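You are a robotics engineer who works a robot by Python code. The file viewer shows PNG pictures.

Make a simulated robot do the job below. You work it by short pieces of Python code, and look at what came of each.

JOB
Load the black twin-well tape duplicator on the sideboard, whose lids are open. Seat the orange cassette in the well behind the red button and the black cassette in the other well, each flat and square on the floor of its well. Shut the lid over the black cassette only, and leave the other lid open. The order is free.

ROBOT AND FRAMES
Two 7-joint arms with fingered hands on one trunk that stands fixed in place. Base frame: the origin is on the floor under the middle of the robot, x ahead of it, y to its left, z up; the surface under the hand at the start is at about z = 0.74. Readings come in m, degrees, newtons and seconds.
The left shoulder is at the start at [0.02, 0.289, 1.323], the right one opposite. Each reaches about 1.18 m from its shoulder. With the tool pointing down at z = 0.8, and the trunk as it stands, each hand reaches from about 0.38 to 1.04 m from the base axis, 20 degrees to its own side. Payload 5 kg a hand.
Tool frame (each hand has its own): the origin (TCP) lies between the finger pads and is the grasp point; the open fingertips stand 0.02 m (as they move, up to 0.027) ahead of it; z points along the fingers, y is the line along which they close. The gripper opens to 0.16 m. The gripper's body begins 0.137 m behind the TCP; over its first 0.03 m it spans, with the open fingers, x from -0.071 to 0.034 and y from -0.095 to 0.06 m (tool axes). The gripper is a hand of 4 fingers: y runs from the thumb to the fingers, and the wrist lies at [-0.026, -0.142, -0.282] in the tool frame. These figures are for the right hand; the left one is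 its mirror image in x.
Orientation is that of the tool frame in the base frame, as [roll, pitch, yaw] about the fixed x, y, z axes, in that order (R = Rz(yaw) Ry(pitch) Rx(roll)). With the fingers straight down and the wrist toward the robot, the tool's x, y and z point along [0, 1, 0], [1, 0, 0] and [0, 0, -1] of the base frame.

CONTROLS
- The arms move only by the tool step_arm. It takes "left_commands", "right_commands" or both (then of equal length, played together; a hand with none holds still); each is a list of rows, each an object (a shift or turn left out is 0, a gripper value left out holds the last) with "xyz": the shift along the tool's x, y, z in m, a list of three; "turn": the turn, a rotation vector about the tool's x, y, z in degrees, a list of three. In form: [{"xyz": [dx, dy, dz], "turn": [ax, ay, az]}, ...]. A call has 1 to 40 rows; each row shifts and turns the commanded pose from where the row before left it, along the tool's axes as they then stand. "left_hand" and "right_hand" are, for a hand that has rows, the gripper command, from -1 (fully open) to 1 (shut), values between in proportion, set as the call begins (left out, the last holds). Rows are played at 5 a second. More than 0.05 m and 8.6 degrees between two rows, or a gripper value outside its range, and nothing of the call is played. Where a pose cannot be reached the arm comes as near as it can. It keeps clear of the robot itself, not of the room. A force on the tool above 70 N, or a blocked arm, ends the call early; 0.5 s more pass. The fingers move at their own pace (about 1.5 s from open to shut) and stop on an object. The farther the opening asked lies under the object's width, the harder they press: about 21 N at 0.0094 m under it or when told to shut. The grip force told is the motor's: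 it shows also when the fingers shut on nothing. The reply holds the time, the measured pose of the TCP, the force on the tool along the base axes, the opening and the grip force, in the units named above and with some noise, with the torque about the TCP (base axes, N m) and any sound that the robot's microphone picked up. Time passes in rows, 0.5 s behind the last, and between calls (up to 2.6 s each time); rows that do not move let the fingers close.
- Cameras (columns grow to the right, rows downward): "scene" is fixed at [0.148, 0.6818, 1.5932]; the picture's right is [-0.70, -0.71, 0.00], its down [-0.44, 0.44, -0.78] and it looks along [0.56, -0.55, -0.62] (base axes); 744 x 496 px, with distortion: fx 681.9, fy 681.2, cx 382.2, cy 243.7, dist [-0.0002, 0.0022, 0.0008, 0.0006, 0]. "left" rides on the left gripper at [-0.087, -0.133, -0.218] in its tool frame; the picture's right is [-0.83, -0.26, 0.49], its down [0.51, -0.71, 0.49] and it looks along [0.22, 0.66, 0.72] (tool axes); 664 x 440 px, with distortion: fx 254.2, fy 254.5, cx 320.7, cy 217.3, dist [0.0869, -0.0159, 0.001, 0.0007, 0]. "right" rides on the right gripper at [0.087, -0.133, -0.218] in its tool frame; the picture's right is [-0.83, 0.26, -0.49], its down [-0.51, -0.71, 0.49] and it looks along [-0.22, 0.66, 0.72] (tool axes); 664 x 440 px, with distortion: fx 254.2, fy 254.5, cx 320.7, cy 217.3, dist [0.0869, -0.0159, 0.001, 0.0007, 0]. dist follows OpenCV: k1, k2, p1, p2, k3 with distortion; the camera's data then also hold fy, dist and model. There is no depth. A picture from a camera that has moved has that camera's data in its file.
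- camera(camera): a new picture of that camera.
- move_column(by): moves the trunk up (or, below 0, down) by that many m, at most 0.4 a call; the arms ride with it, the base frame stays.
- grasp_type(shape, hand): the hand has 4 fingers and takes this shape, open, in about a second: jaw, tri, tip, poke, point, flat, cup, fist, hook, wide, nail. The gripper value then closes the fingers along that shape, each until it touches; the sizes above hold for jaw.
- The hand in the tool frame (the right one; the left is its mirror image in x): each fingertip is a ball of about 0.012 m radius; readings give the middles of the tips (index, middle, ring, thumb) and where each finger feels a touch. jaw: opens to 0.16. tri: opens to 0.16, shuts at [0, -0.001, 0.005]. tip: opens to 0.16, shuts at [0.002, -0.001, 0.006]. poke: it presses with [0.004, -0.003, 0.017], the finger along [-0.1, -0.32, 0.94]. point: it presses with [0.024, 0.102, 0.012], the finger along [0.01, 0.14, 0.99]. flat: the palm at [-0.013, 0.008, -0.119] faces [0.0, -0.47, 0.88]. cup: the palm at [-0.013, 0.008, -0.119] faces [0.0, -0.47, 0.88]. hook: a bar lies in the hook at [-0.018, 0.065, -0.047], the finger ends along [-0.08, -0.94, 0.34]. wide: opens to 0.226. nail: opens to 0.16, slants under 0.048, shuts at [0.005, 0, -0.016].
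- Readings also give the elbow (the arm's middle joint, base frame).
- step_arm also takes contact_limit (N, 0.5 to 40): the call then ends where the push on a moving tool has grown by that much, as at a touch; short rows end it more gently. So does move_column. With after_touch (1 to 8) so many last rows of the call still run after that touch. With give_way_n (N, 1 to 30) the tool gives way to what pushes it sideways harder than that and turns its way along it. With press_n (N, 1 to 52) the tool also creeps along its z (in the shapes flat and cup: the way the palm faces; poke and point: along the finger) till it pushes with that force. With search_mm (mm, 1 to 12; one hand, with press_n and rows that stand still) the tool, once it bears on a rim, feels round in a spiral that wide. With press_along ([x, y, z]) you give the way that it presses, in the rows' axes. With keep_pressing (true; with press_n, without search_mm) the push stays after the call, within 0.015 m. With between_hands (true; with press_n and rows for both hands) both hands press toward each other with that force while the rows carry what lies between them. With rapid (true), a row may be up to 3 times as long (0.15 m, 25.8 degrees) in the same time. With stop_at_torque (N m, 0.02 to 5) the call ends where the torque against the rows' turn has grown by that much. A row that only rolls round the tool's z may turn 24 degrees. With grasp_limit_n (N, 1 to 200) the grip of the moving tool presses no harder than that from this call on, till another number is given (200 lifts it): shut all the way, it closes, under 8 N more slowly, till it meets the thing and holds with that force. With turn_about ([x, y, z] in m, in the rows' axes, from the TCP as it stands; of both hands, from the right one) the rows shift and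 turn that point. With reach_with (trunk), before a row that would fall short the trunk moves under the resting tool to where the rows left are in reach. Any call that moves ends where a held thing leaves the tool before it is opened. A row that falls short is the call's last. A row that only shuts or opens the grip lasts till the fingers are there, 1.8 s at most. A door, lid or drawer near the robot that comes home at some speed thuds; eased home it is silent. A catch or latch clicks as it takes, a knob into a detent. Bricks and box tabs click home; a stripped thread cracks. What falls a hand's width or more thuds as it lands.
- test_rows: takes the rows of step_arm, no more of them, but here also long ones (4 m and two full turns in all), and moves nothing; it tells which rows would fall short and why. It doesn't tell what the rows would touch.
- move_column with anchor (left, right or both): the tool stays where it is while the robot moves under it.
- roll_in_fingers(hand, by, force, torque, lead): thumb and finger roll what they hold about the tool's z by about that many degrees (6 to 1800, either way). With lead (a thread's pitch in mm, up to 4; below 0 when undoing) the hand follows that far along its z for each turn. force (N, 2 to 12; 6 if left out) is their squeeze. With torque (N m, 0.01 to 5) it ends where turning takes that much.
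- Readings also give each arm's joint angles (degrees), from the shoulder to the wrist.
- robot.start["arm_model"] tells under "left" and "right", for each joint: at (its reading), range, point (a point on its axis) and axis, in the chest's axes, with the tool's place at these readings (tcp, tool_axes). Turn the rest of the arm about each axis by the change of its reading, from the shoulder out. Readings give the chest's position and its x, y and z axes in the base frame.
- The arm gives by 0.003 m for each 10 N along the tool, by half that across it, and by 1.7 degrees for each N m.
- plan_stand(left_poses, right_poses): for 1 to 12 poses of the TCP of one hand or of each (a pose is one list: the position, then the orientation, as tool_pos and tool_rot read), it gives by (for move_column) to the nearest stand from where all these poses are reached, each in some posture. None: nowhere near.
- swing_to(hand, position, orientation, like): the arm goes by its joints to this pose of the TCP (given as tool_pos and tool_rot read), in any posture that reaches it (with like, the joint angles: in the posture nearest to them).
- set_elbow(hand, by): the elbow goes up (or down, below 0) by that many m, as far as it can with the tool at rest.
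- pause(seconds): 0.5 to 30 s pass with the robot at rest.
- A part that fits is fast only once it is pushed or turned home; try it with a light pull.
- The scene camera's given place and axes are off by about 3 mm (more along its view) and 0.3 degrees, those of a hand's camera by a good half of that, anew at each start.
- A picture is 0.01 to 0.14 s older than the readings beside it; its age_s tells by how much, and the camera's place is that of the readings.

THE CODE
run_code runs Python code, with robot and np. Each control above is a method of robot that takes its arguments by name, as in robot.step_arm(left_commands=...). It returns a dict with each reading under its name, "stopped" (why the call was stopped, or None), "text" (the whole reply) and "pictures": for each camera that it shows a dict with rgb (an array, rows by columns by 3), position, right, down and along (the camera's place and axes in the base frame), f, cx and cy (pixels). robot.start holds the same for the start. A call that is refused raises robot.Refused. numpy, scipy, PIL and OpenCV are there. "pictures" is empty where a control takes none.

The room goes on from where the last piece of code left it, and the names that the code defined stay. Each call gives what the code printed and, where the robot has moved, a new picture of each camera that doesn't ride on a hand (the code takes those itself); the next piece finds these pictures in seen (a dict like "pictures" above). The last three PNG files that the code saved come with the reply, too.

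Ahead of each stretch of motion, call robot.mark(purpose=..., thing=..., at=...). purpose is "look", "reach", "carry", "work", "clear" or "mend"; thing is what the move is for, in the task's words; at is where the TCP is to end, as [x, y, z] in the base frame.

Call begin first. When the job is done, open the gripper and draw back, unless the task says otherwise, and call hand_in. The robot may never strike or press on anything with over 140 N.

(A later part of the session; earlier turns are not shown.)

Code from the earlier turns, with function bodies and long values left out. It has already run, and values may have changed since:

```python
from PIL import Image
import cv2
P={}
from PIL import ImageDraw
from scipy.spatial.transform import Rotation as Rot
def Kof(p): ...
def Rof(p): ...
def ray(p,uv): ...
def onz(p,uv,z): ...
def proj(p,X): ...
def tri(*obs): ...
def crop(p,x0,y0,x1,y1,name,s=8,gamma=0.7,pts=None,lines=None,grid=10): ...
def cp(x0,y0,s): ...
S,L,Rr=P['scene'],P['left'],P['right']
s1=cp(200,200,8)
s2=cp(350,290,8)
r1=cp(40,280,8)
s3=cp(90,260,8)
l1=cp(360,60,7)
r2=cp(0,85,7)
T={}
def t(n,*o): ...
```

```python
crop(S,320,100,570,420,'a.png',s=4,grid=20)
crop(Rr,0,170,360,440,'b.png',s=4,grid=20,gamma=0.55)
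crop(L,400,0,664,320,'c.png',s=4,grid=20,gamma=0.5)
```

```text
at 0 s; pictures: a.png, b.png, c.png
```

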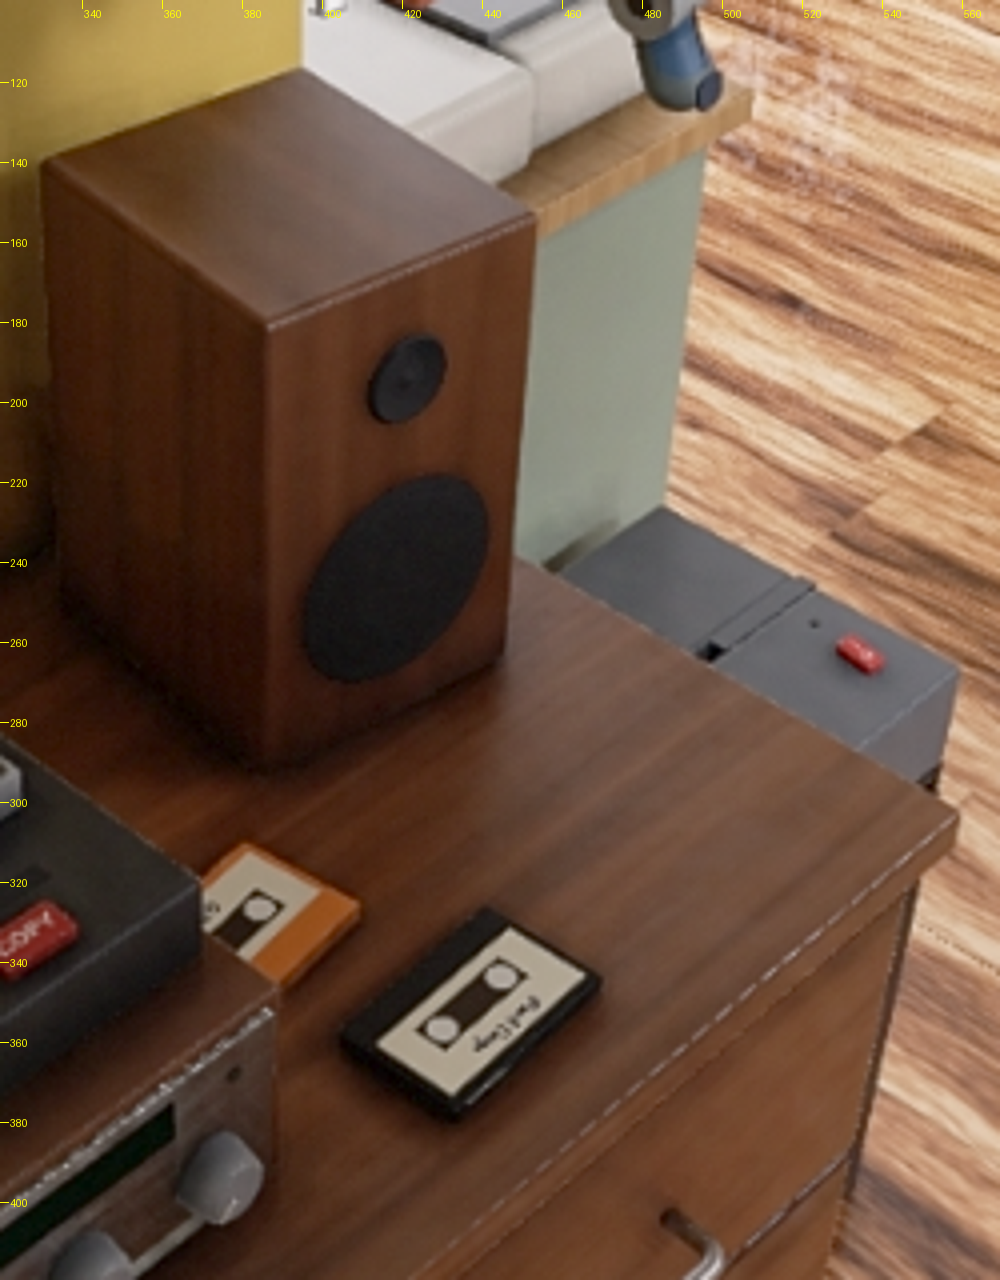

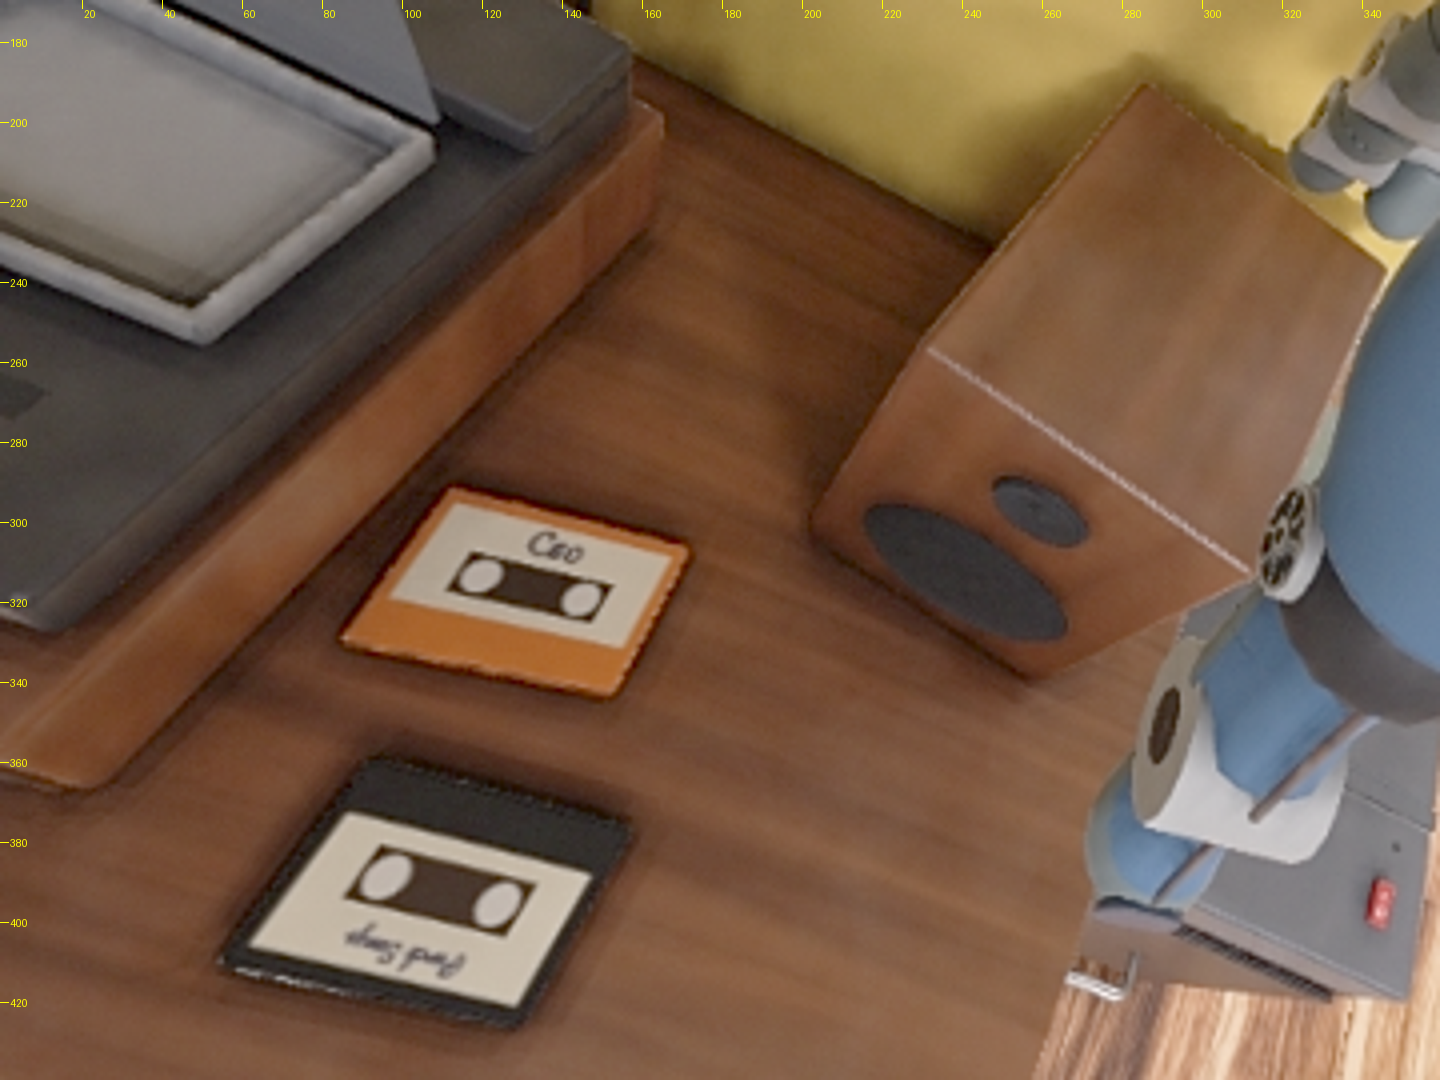

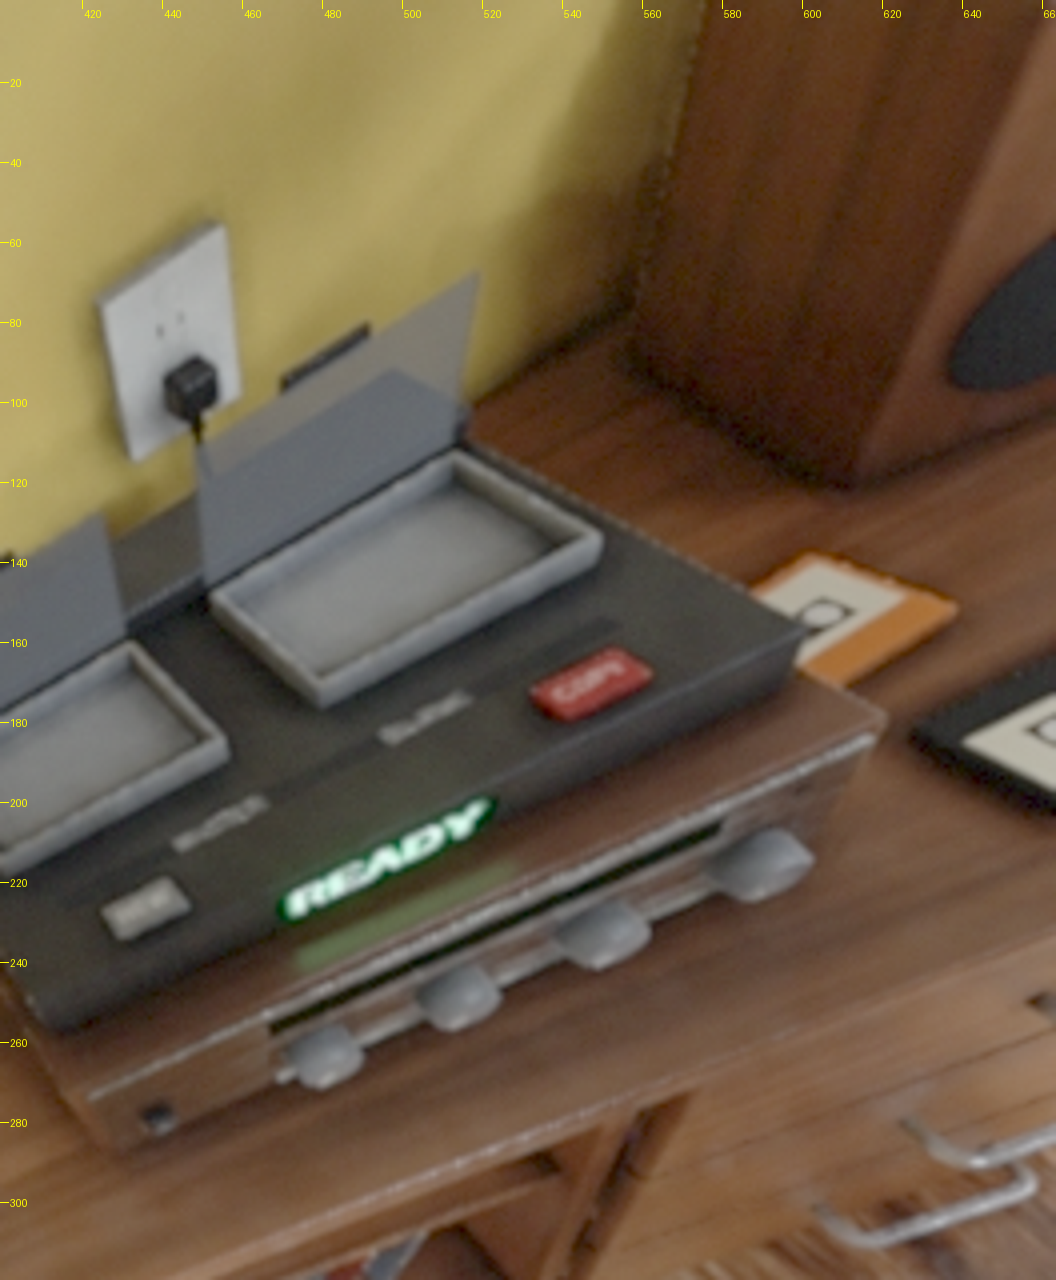

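```python
s4=cp(320,100,4); r3=cp(0,170,4); l2=cp(400,0,4); f2=cp(0,0,2)
t('spk_FL_top',(S,s4(268,325)),(Rr,r3(925,348)))
t('spk_BL_top',(S,s4(42,160)),(Rr,r3(1145,82)))
t('spk_BR_top',(S,s4(302,68)),(Rr,r3(1386,270)))
t('spk_FR_top',(S,s4(536,214)),(Rr,r3(1255,577)))
t('spk_FR_bot',(S,s4(503,657)),(Rr,r3(1030,682)))
t('dup_FR_top',(S,s4(200,880)),(L,l2(806,628)),(Rr,r3(30,618)))
t('dup_BR_top',(S,s1(560,311)),(L,l1(970,224)),(Rr,r2(1105,672)))
t('dup_step_FR',(S,s1(733,440)),(Rr,r2(932,825)))
t('plug',(S,s1(100,280)),(L,l1(615,260)),(Rr,r2(1030,345)))
t('outletslot',(L,l1(560,158)),(Rr,r2(1043,188)))
for q in [(110,780),(400,485),(645,235)]: print('amp bottom',onz(Rr,r3(*q),0.739))
for q in [(660,75),(800,150),(980,245)]: print('wall',onz(Rr,r3(*q),0.739))
print('amp top', onz(S,s4(277,990),0.84),onz(S,s4(277,990),0.85),onz(Rr,r3(662,118),0.84),onz(Rr,r3(662,118),0.85))
for q in [(580,92),(1064,212),(908,517),(358,402)]: print('orange',onz(Rr,r1(*q),0.751))
for q in [(425,630),(948,765),(720,1175),(112,1045)]: print('black',onz(Rr,r1(*q),0.751))
for q in [(586,125),(1024,234),(926,417),(459,316)]: print('orange label',onz(Rr,r1(*q),0.751))
print('table corner',onz(S,s4(958,815),0.739))
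# shelf front edge rays
for cam,qs in [(L,[(0,370),(200,205),(400,30)]),(L,[(20,365),(455,0)]),(Rr,[(1030,0),(1328,310)])]:
    for q in qs: print(q,ray(cam,f2(*q)))
```

```text
spk_FL_top [0.7991 0.0271 0.988 ] [0.0018, 0.0018]
spk_BL_top [0.9651 0.0039 0.987 ] [0.001, 0.001]
spk_BR_top [ 0.9454 -0.1415  0.985 ] [0.0022, 0.0022]
spk_FR_top [ 0.78   -0.1176  0.9874] [0.0028, 0.0028]
spk_FR_bot [ 0.7757 -0.1113  0.7454] [0.0021, 0.0021]
dup_FR_top [0.6638 0.1953 0.8856] [0.0032, 0.002, 0.0047]
dup_BR_top [0.9004 0.1959 0.9062] [0.0016, 0.0012, 0.0004]
dup_step_FR [0.8452 0.1962 0.9052] [0.0006, 0.0006]
plug [0.9715 0.2627 0.9119] [0.0023, 0.0021, 0.0005]
outletslot [0.9877 0.27   0.9494] [0.0002, 0.0002]
amp bottom [0.6336 0.1869 0.739 ]
amp bottom [0.75   0.1853 0.739 ]
amp bottom [0.901 0.183 0.739]
wall [0.9939 0.2372 0.739 ]
wall [0.9936 0.151  0.739 ]
wall [0.9947 0.0292 0.739 ]
amp top [0.6392 0.1832 0.84  ] [0.6327 0.1898 0.85  ] [0.9124 0.1874 0.84  ] [0.9068 0.1842 0.85  ]
orange [0.7541 0.167  0.751 ]
orange [0.7683 0.0685 0.751 ]
orange [0.7038 0.0584 0.751 ]
orange [0.6908 0.1581 0.751 ]
black [0.6617 0.1209 0.751 ]
black [0.6679 0.0233 0.751 ]
black [0.6039 0.019  0.751 ]
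black [0.5984 0.1177 0.751 ]
orange label [0.7488 0.1614 0.751 ]
orange label [0.761  0.0731 0.751 ]
orange label [0.7214 0.0674 0.751 ]
orange label [0.7093 0.1547 0.751 ]
table corner [ 0.564  -0.1792  0.739 ]
(0, 370) (array([0.4187, 0.5343, 1.3854]), array([ 0.6777,  0.7325, -0.065 ]))
(200, 205) (array([0.4187, 0.5343, 1.3854]), array([ 0.8602,  0.5029, -0.0844]))
(400, 30) (array([0.4187, 0.5343, 1.3854]), array([ 0.9822,  0.1588, -0.1002]))
(20, 365) (array([0.4187, 0.5343, 1.3854]), array([ 0.6871,  0.7228, -0.0735]))
(455, 0) (array([0.4187, 0.5343, 1.3854]), array([ 0.9904,  0.0734, -0.117 ]))
(1030, 0) (array([0.6319, 0.0284, 1.3393]), array([ 0.9603, -0.2789,  0.0071]))
(1328, 310) (array([0.6319, 0.0284, 1.3393]), array([ 0.708 , -0.7061, -0.0087]))
at 0 s; pictures: none, as the robot has not moved
```

```python
from scipy.optimize import least_squares
obs={
'bl_fl':[('s',s2(511,571)),('r',r1(371,742))],'bl_fr':[('s',s2(781,333)),('r',r1(865,871))],
'bl_nr':[('s',s2(935,431)),('r',r1(713,1135))],'bl_nl':[('s',s2(666,673)),('r',r1(176,1013))],
'b_hubL':[('s',s2(646,538)),('r',r1(452,874))],'b_hubR':[('s',s2(762,432)),('r',r1(677,930))],
'ol_fr':[('s',s2(260,183)),('r',r1(1024,234))],'ol_nr':[('s',s2(403,262)),('r',r1(926,417))],
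'o_hubR':[('s',s2(279,297)),('r',r1(843,319)),('l',l2(822,613))],
'Rw_BR':[('s',s1(707,533)),('l',l1(1077,378)),('r',r2(742,835))],
'Rw_FR':[('s',s1(990,740)),('l',l1(1322,518)),('r',r2(345,1160))],
'Rw_BL':[('s',s1(182,843)),('l',l1(660,627)),('r',r2(48,508))],
'Rlid_TR':[('s',s1(678,112)),('l',l1(1120,53)),('r',r2(678,533))],
'Rlid_BR':[('s',s1(697,505)),('l',l1(1075,345)),('r',r2(770,812))],
'Rlid_BL':[('s',s1(152,808)),('l',l1(641,607)),('r',r2(42,468))],
'spkFL':[('s',s4(268,325)),('r',r3(925,348))],'spkBL':[('s',s4(42,160)),('r',r3(1145,82))],
'spkBR':[('s',s4(302,68)),('r',r3(1386,270))],
'dupBR':[('s',s1(560,311)),('l',l1(970,224)),('r',r2(1105,672))],
'redbtn':[('s',s4(860,653)),('r',r3(1381,902))],
}
cams={'s':S,'l':L,'r':Rr}
def adj(p,d):
    q=dict(p);R=Rot.from_rotvec(d[3:]).as_matrix()@Rof(p)
    q['position']=np.array(p['position'])+d[:3];q['right'],q['down'],q['along']=R.T;return q
names=list(obs); X0=np.array([tri(*[(cams[c],uv) for c,uv in obs[n]])[0] for n in names])
sig={'s':[.003]*3+[np.radians(.3)]*3,'l':[.002]*3+[np.radians(.2)]*3,'r':[.002]*3+[np.radians(.2)]*3}
def res(v):
    cs={c:adj(cams[c],v[6*i:6*i+6]) for i,c in enumerate('slr')};X=v[18:].reshape(-1,3);o=[]
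    for n,x in zip(names,X):
        for c,uv in obs[n]: o+=list((proj(cs[c],x)[0]-uv)/0.6)
    for i,c in enumerate('slr'): o+=list(v[6*i:6*i+6]/sig[c])
    return np.array(o)
sol=least_squares(res,np.r_[np.zeros(18),X0.ravel()],loss='soft_l1',x_scale=0.001)
print(sol.cost,sol.x[:18].reshape(3,6))
for n,x in zip(names,sol.x[18:].reshape(-1,3)): print(n,x)
dS=sol.x[:6]; Sa=adj(S,dS); La=adj(L,sol.x[6:12]); Ra=adj(Rr,sol.x[12:18])
zr=0.906
for n,q in dict(Rw_FL=s1(465,1072),Lw_BR=s3(830,490),Lw_FR=s3(1102,742),Lw_FL=s3(455,1150)).items(): print(n,onz(Sa,q,zr))
for n,q in dict(Rw_FL=l1(841,780),Lw_BR=l1(508,712),Lw_FR=l1(668,872),Lw_FL=l1(285,1082),Lw_BL=l1(168,912)).items(): print(n,onz(La,q,zr))
def pose(pos,yaw): return list(pos)+[180,0,yaw]
print(robot.plan_stand(left_poses=[pose([.63,.07,.765],183),pose([.778,.28,.93],180),pose([.778,.447,.93],180),pose([.68,.05,.78],150)]))
```

```text
5.760960339785463 [[-0.0005 -0.0002 -0.0005 -0.0009  0.0001 -0.0025]
 [-0.0003 -0.0003  0.0014 -0.0014  0.0002 -0.0007]
 [ 0.0006  0.0003 -0.0011  0.0002 -0.0005  0.0005]]
bl_fl [0.6451 0.1158 0.7518]
bl_fr [0.6496 0.0267 0.753 ]
bl_nr [0.6093 0.0243 0.7516]
bl_nl [0.605  0.113  0.7513]
b_hubL [0.6315 0.0899 0.7522]
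b_hubR [0.6336 0.0507 0.7526]
ol_fr [0.761  0.0732 0.7524]
ol_nr [0.7219 0.0678 0.7518]
o_hubR [0.7334 0.0945 0.7521]
Rw_BR [0.8223 0.2174 0.908 ]
Rw_FR [0.7389 0.2171 0.9071]
Rw_BL [0.8226 0.3387 0.9064]
Rlid_TR [0.8201 0.2156 1.0094]
Rlid_BR [0.8271 0.2152 0.9133]
Rlid_BL [0.8266 0.3409 0.9135]
spkFL [0.7969 0.0268 0.9899]
spkBL [0.9601 0.0045 0.9905]
spkBR [ 0.9392 -0.1384  0.9898]
dupBR [0.8984 0.1949 0.9084]
redbtn [ 0.7983 -0.4955  0.5077]
Rw_FL [0.7404 0.3365 0.906 ]
Lw_BR [0.8249 0.3863 0.906 ]
Lw_FR [0.7409 0.3866 0.906 ]
Lw_FL [0.7408 0.5078 0.906 ]
Rw_FL [0.7402 0.3379 0.906 ]
Lw_BR [0.8239 0.3869 0.906 ]
Lw_FR [0.741  0.3864 0.906 ]
Lw_FL [0.7415 0.5064 0.906 ]
Lw_BL [0.8245 0.5073 0.906 ]
{'stopped': None, 'text': 'by: -0.1', 'by': -0.1, 'pictures': {}}
at 0 s; pictures: scene
```

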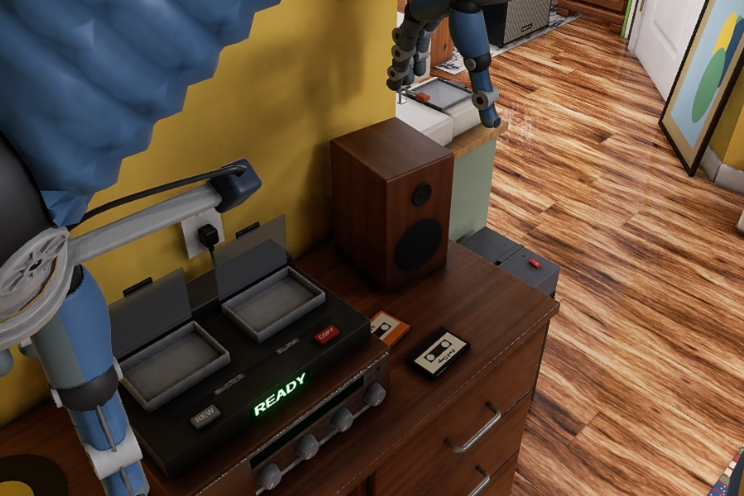

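```python
from scipy.spatial.transform import Slerp
def RM(rpy): return Rot.from_euler('xyz',rpy,degrees=True)
def Ryaw(y): return RM([180,0,y])
st=dict(robot.start)
def cur(h,s=None):
    s=s or st; return np.array(s[h+'_tool_pos'],float),RM(s[h+'_tool_rot'])
def rows_from(p0,R0,poses):
    out=[]
    for p,R in poses:
        out.append({'xyz':[float(a) for a in R0.inv().apply(np.array(p)-p0)],'turn':[float(a) for a in (R0.inv()*R).as_rotvec(degrees=True)]})
        p0,R0=np.array(p,float),R
    return out
p0,R0=cur('left')
seq=[([.60,.30,1.05],Ryaw(140)),([.63,.07,.90],Ryaw(183)),([.63,.07,.765],Ryaw(183)),([.63,.07,.96],Ryaw(183)),([.74,.447,.97],Ryaw(180)),([.778,.447,.93],Ryaw(180)),([.778,.278,.93],Ryaw(180)),([.68,.05,.78],Ryaw(150))]
print(robot.test_rows(left_commands=rows_from(p0,R0,seq))['text'])
AM=robot.start['arm_model']
chest=np.array(robot.start['chest position']);CA=np.array(robot.start['chest axes']).T
def fk(h,q,dz=0):
    m=AM[h];Rc=np.eye(3);tc=np.zeros(3);pts=[]
    for i in range(7):
        pt=np.array(m['point'][i]);ax=np.array(m['axis'][i]);pts.append(Rc@pt+tc)
        Ri=Rot.from_rotvec(ax/np.linalg.norm(ax)*np.radians(q[i]-m['at'][i])).as_matrix()
        tc=tc+Rc@(pt-Ri@pt);Rc=Rc@Ri
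    w=lambda x:CA@x+chest+[0,0,dz]
    return w(Rc@np.array(m['tcp'])+tc),CA@Rc@np.array(m['tool_axes']).T,[w(x) for x in pts]
print(fk('left',AM['left']['at'])[:2])
def ik(h,p,R,q0,dz=0):
    rg=np.array(AM[h]['range'])
    def f(q):
        a,b,_=fk(h,q,dz);return np.r_[(a-p)*1000,Rot.from_matrix(b@R.as_matrix().T).as_rotvec()*300,(q-q0)*0.003]
    s=least_squares(f,np.clip(q0,rg[:,0]+.1,rg[:,1]-.1),bounds=(rg[:,0],rg[:,1]));return s.x,np.linalg.norm(s.fun[:6])
for dz in [0,-0.1,-0.2]:
    q=np.array(AM['left']['at']);print('dz',dz)
    for p,R in seq:
        q,e=ik('left',np.array(p),R,q,dz);print(p,q.round(0),round(e,1),fk('left',q,dz)[2][3],fk('left',q,dz)[2][5])
```

```text
left hand would fall short: row 5, 6, 7, 8 (row 5: the arm would meet the other arm; short by 0.343 m and 2.0 degrees; another posture of the arm reaches the last pose; with reach_with the robot looks for a place from which the rows are in reach)
left fingertips at the last pose, as now bent (base frame): [[0.733, 0.122, 0.775], [0.707, 0.138, 0.774], [0.683, 0.153, 0.78], [0.631, -0.032, 0.777]]
(array([0.5424, 0.619 , 1.1694]), array([[ 0.001 ,  1.    ,  0.0068],
       [ 1.    , -0.0011,  0.001 ],
       [ 0.001 ,  0.0068, -1.    ]]))
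dz 0
[0.6, 0.3, 1.05] [150. -23.  -3. 122. -54. -14. 115.] 0.0 [0.2561 0.1158 1.6624] [0.4883 0.2079 1.3319]
[0.63, 0.07, 0.9] [118. -23.  21.  79. -42. -68. 151.] 0.0 [0.3931 0.1027 1.4869] [ 0.6111 -0.0736  1.1819]
[0.63, 0.07, 0.765] [101. -23.  18.  69. -50. -66. 157.] 0.0 [0.4253 0.1041 1.3717] [ 0.6111 -0.0736  1.0469]
[0.63, 0.07, 0.96] [123. -18.  28.  81. -45. -74. 152.] 0.0 [0.3896 0.1343 1.5236] [ 0.6111 -0.0736  1.2419]
[0.74, 0.447, 0.97] [122.   9.   9.  81. -62. -60. 129.] 0.0 [0.4116 0.3524 1.5313] [0.7136 0.3046 1.2519]
[0.778, 0.447, 0.93] [115.   8.  10.  71. -61. -61. 126.] 0.0 [0.4366 0.3466 1.4776] [0.7516 0.3046 1.2119]
[0.778, 0.278, 0.93] [113.  -4.  16.  67. -55. -69. 132.] 0.0 [0.4435 0.2503 1.464 ] [0.7516 0.1356 1.2119]
[0.68, 0.05, 0.78] [106. -23.  19.  77. -70. -53. 144.] 0.0 [0.4206 0.1051 1.4039] [ 0.586  -0.0601  1.0619]
dz -0.1
[0.6, 0.3, 1.05] [161. -16.   1. 120. -42. -25.  95.] 0.0 [0.1919 0.1663 1.6184] [0.4883 0.2079 1.3319]
[0.63, 0.07, 0.9] [129. -23.  22.  82. -35. -71. 145.] 0.0 [0.3545 0.1022 1.4555] [ 0.6111 -0.0736  1.1819]
[0.63, 0.07, 0.765] [114. -23.  21.  77. -44. -67. 153.] 0.0 [0.4042 0.1029 1.3594] [ 0.6111 -0.0736  1.0469]
[0.63, 0.07, 0.96] [132. -18.  29.  82. -40. -78. 146.] 0.0 [0.351  0.1383 1.4849] [ 0.6111 -0.0736  1.2419]
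[0.74, 0.447, 0.97] [131.   9.   9.  82. -57. -65. 122.] 0.0 [0.3762 0.353  1.4872] [0.7136 0.3046 1.2519]
[0.778, 0.447, 0.93] [124.   8.  10.  73. -57. -65. 121.] 0.0 [0.408  0.3468 1.4394] [0.7516 0.3046 1.2119]
[0.778, 0.278, 0.93] [121.  -4.  16.  69. -51. -73. 127.] 0.0 [0.417  0.251  1.4272] [0.7516 0.1356 1.2119]
[0.68, 0.05, 0.78] [118. -21.  23.  84. -64. -55. 139.] 0.0 [0.3976 0.1128 1.3878] [ 0.586  -0.0601  1.0619]
dz -0.2
[0.6, 0.3, 1.05] [169. -10.   4. 115. -36. -38.  83.] 0.0 [0.135  0.2062 1.5483] [0.4883 0.2079 1.3319]
[0.63, 0.07, 0.9] [139. -23.  22.  82. -29. -77. 137.] 0.0 [0.3115 0.1022 1.4076] [ 0.6111 -0.0736  1.1819]
[0.63, 0.07, 0.765] [126. -23.  22.  81. -37. -70. 147.] 0.0 [0.3689 0.1023 1.3333] [ 0.6111 -0.0736  1.0469]
[0.63, 0.07, 0.96] [141. -18.  28.  80. -34. -84. 138.] 0.0 [0.3087 0.1375 1.4305] [ 0.6111 -0.0736  1.2419]
[0.74, 0.447, 0.97] [138.   8.   8.  79. -53. -71. 115.] 0.0 [0.3418 0.3474 1.4294] [0.7136 0.3046 1.2519]
[0.778, 0.447, 0.93] [131.   7.   9.  72. -53. -71. 114.] 0.0 [0.3781 0.3417 1.3871] [0.7516 0.3046 1.2119]
[0.778, 0.278, 0.93] [129.  -4.  15.  68. -46. -78. 121.] 0.0 [0.3877 0.247  1.3756] [0.7516 0.1356 1.2119]
[0.68, 0.05, 0.78] [129. -20.  25.  88. -58. -57. 132.] 0.0 [0.3628 0.1229 1.3591] [ 0.586  -0.0601  1.0619]
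at 0 s; pictures: scene
```

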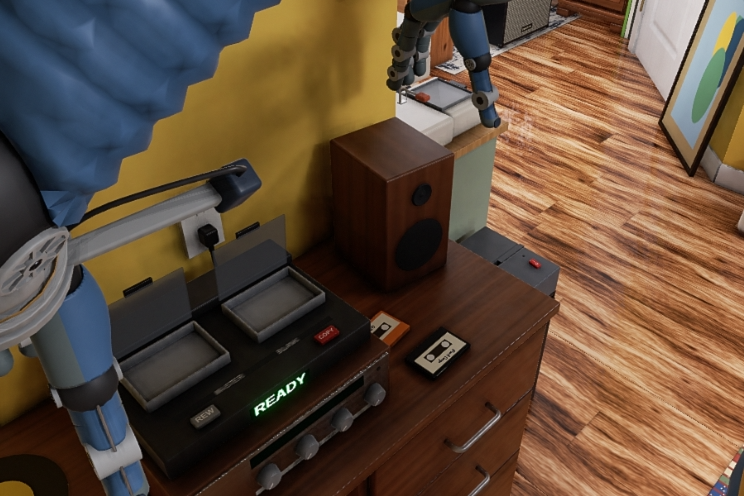

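```python
from scipy.interpolate import CubicSpline, PchipInterpolator
def path(p0,R0,wps,vmax=0.04,wmax=7.0,n=None,ease=True):
    """smooth path through waypoints [(pos,Rot)], returns poses per row"""
    ps=np.array([p0]+[np.array(w[0],float) for w in wps]);Rs=[R0]+[w[1] for w in wps]
    rv=np.array([(R*R0.inv()).as_rotvec(degrees=True) for R in Rs])
    d=np.maximum(np.linalg.norm(np.diff(ps,axis=0),axis=1)/vmax,np.linalg.norm(np.diff(rv,axis=0),axis=1)/wmax)
    s=np.r_[0,np.cumsum(np.maximum(d,1e-6))]
    f=PchipInterpolator(s,np.c_[ps,rv]) if len(s)>2 else (lambda u:np.c_[ps,rv][0]+np.outer(u/s[-1],np.diff(np.c_[ps,rv],axis=0)[0]))
    u=np.linspace(0,s[-1],600);Y=f(u)
    c=np.r_[0,np.cumsum(np.maximum(np.linalg.norm(np.diff(Y[:,:3],axis=0),axis=1)/vmax,np.linalg.norm(np.diff(Y[:,3:],axis=0),axis=1)/wmax))]
    if n is None: n=max(1,int(np.ceil(c[-1]))+(2 if ease else 0))
    w=np.ones(n)
    if ease and n>=5: w[0]=w[-1]=0.35;w[1]=w[-2]=0.75
    uu=np.interp(np.cumsum(w)/w.sum()*c[-1],c,u);Y=f(uu)
    return [(y[:3],Rot.from_rotvec(y[3:],degrees=True)*R0) for y in Y]
def show(r,h='left'):
    global st
    st=r
    print('stopped:',r['stopped'],'t',r['time_s'])
    for k in ['tool_pos','tool_rot','contact_force','torque','opening','gripper_force','fingertips','joint angles']: print(' ',k,r.get(h+'_'+k))
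    ex=[l for l in r['text'].split('\n') if not l.startswith(('left_','right_','time_s','chest','trunk')) or 'touch' in l]
    if ex: print(' ',ex)
pl,Rl=cur('left');pr,Rr_=cur('right')
LP=path(pl,Rl,[([.575,.33,1.09],Ryaw(140)),([.622,.10,.985],Ryaw(178)),([.629,.07,.87],Ryaw(182.8))])
n=len(LP);print(n)
RP=path(pr,Rr_,[([.56,-.44,1.12],Ryaw(90))]);print(len(RP))
RP=RP+[RP[-1]]*(n-len(RP))
more=[([.629,.07,.765],Ryaw(182.8)),([.63,.07,.96],Ryaw(183)),([.74,.447,.97],Ryaw(180)),([.778,.447,.93],Ryaw(180)),([.778,.278,.95],Ryaw(180)),([.68,.05,.95],Ryaw(150)),([.68,.05,.78],Ryaw(150))]
r=robot.test_rows(left_commands=rows_from(pl,Rl,LP+more),right_commands=rows_from(pr,Rr_,RP+[RP[-1]]*len(more)))
print(r['text'])
```

```text
20
13
every row is in reach
left fingertips at the last pose, as now bent (base frame): [[0.733, 0.122, 0.775], [0.707, 0.138, 0.774], [0.682, 0.153, 0.78], [0.631, -0.032, 0.777]]
right fingertips at the last pose, as now bent (base frame): [[0.648, -0.43, 1.115], [0.649, -0.46, 1.114], [0.65, -0.489, 1.12], [0.464, -0.441, 1.116]]
at 0 s; pictures: scene
```

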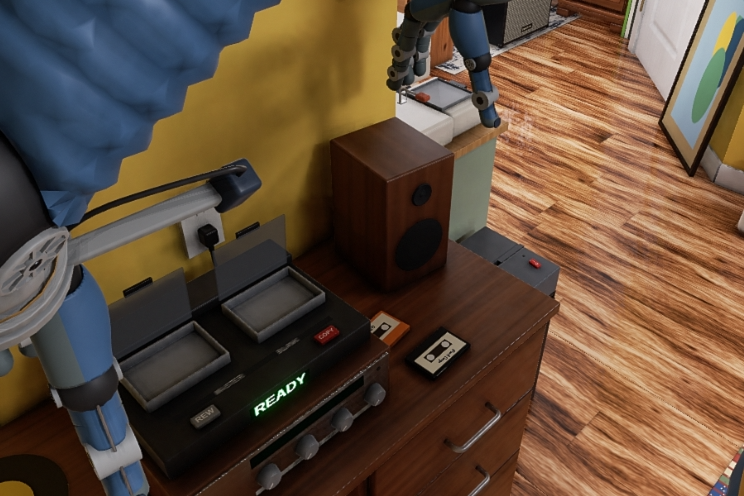

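```python
robot.mark(purpose='reach',thing='black cassette',at=[0.629,0.07,0.766])
r=robot.grasp_type(shape='tri',hand='left');show(r)
pl,Rl=cur('left');pr,Rr_=cur('right')
LP=path(pl,Rl,[([.575,.33,1.09],Ryaw(140)),([.620,.09,.985],Ryaw(178)),([.629,.068,.86],Ryaw(182.8))])
RP=path(pr,Rr_,[([.56,-.44,1.12],Ryaw(90))]);RP=RP+[RP[-1]]*(len(LP)-len(RP))
r=robot.step_arm(left_commands=rows_from(pl,Rl,LP),right_commands=rows_from(pr,Rr_,RP),left_hand=-0.5);show(r)
def snap(c,name=None,s=2,gamma=0.7):
    p=robot.camera(camera=c)['pictures'][c]
    if name: crop(p,0,0,p['rgb'].shape[1],p['rgb'].shape[0],name,s=s,gamma=gamma,grid=50)
    return p
L1=snap('left','a.png');R1=snap('right','b.png')
```

```text
stopped: None t 0.9
  tool_pos [0.5519, 0.6224, 1.1679]
  tool_rot [-179.9, 0.1, 90.1]
  contact_force [0.6, -0.4, 0.6]
  torque [0.01, 0.0, 0.01]
  opening 0.1576
  gripper_force 0.1
  fingertips [[-0.0152, 0.0909, 0.0053], [0.0162, 0.092, 0.0056], [0.0449, -0.0109, -0.0841], [0.0003, -0.0931, 0.0025]]
  joint angles [144.2, -0.8, -57.2, 112.6, -94.9, 54.0, 74.7]
stopped: None t 6.3
  tool_pos [0.6264, 0.0679, 0.8607]
  tool_rot [179.9, 0.1, -177.4]
  contact_force [0.5, -0.2, 0.6]
  torque [-0.03, -0.03, 0.0]
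  opening 0.1204
  gripper_force 0.2
  fingertips [[-0.0148, 0.0724, 0.0069], [0.0158, 0.0719, 0.0055], [0.0451, -0.0112, -0.0877], [0.0001, -0.074, 0.0043]]
  joint angles [111.8, -17.4, 27.9, 79.7, -54.5, -70.5, 160.0]
  ["left joints allow a turn about the tool's z of: [280.0, -50.0]", "right joints allow a turn about the tool's z of: [360.0, -20.0]"]
at 6 s; pictures: scene, a.png, b.png
```

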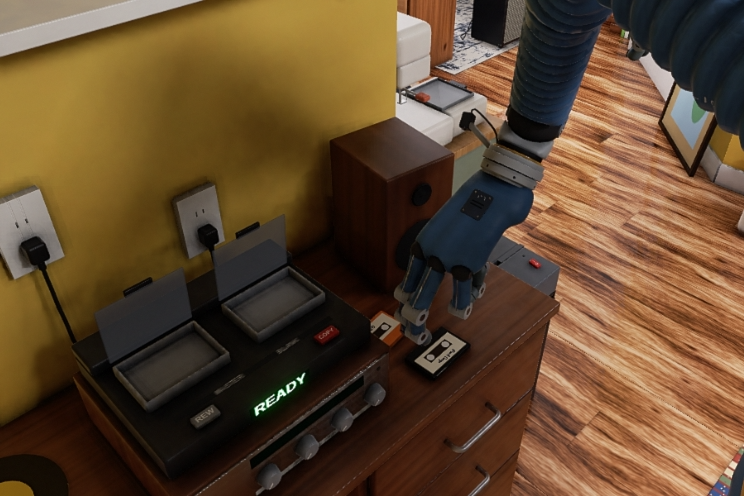

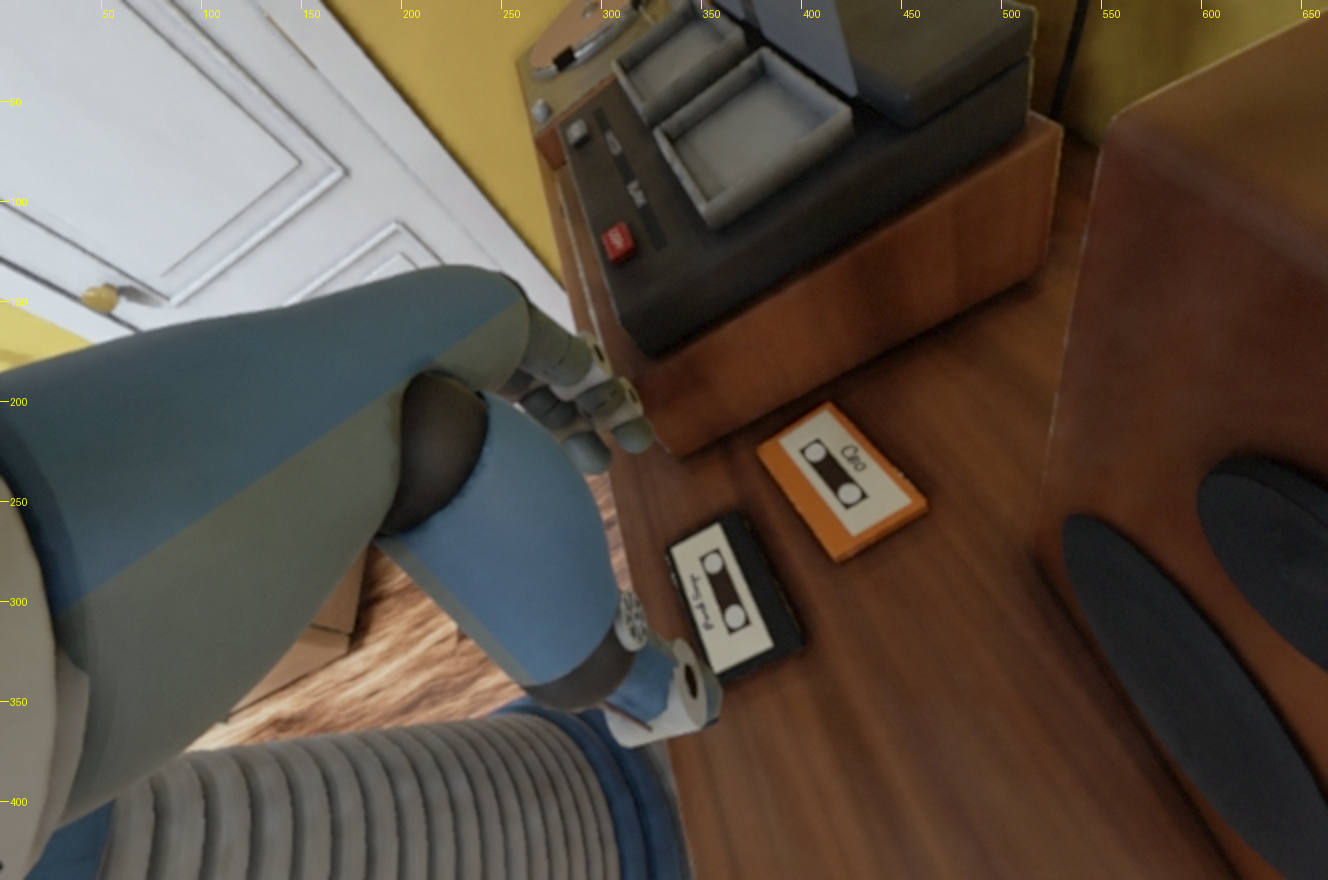

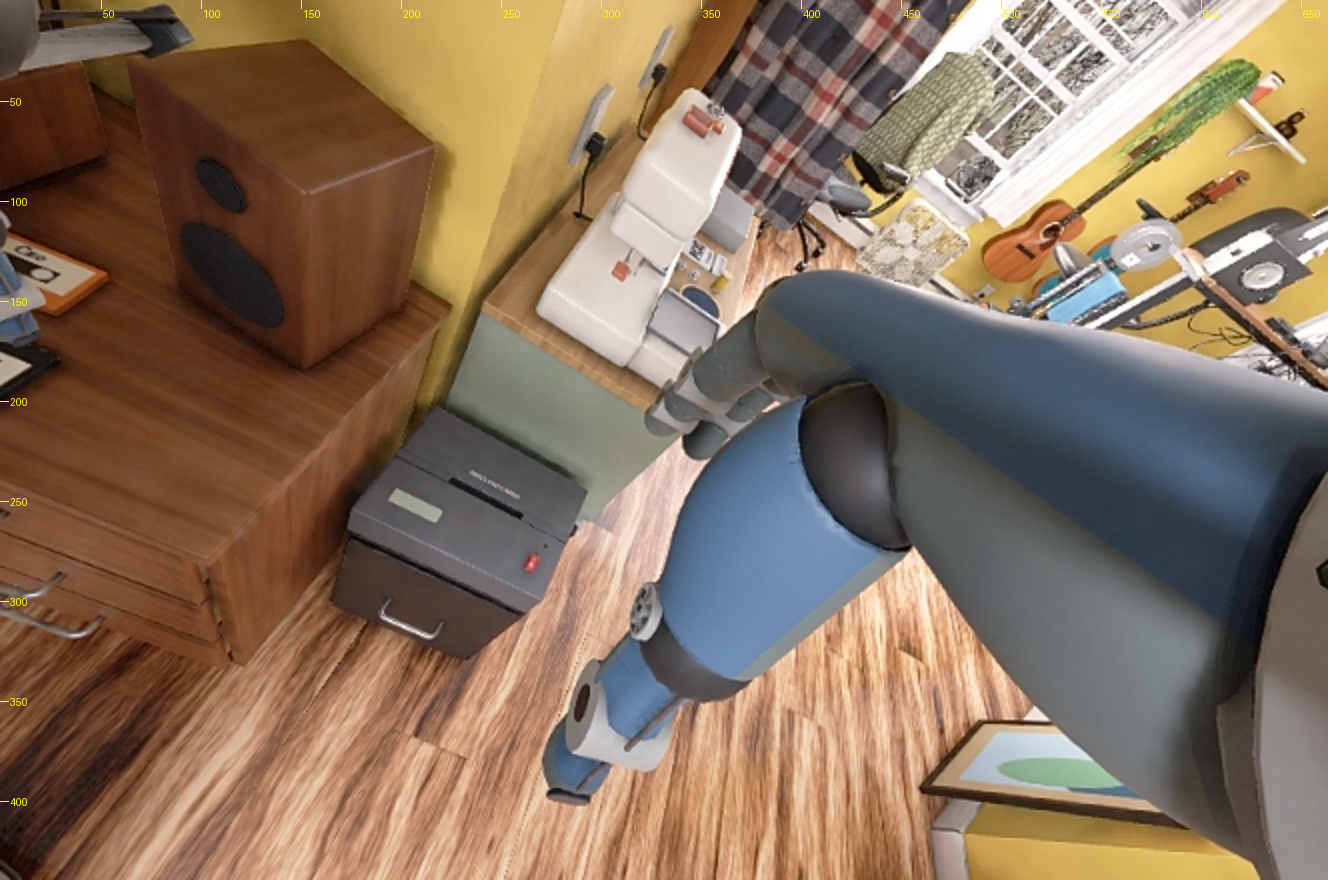

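```python
S1=seen['scene']
crop(L1,320,190,480,350,'a.png',s=8,pts=proj(L1,sol.x[18:].reshape(-1,3)))
crop(L1,280,0,470,140,'b.png',s=8,pts=proj(L1,sol.x[18:].reshape(-1,3)),gamma=0.55)
crop(S1,380,90,580,390,'c.png',s=5,gamma=0.6)
print(r['text'])
```

```text
time_s: 6.3
left_tool_pos: [0.6264, 0.0679, 0.8607]
left_tool_rot: [179.9, 0.1, -177.4]
left_contact_force: [0.5, -0.2, 0.6]
left_torque: [-0.03, -0.03, 0.0]
left_opening: 0.1204
left_gripper_force: 0.2
left_shape: tri
left_fingertips: [[-0.0148, 0.0724, 0.0069], [0.0158, 0.0719, 0.0055], [0.0451, -0.0112, -0.0877], [0.0001, -0.074, 0.0043]]
left_joint angles: [111.8, -17.4, 27.9, 79.7, -54.5, -70.5, 160.0]
left_elbow: [0.4242, 0.1397, 1.4513]
right_tool_pos: [0.5536, -0.4392, 1.1188]
right_tool_rot: [179.7, -0.3, 89.9]
right_contact_force: [0.8, -0.4, 0.1]
right_torque: [0.0, -0.02, 0.02]
right_opening: 0.1595
right_gripper_force: 0.1
right_shape: jaw
right_fingertips: [[0.0105, 0.0912, 0.0043], [-0.0188, 0.0921, 0.0059], [-0.0479, 0.0927, 0.0003], [-0.0004, -0.0934, 0.0031]]
right_joint angles: [171.2, 71.4, 11.2, 130.3, 74.8, 54.0, -125.2]
right_elbow: [0.0778, -0.71, 1.4664]
left joints allow a turn about the tool's z of: [280.0, -50.0]
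right joints allow a turn about the tool's z of: [360.0, -20.0]
trunk travel left (down, up): [-0.325, 0.365]
chest position: [0.008, -0.0054, 1.3267]
chest axes: [[1.0, 0.0, -0.0065], [0.0, 1.0, 0.004], [0.0065, -0.004, 1.0]]
at 6 s; pictures: a.png, b.png, c.png
```

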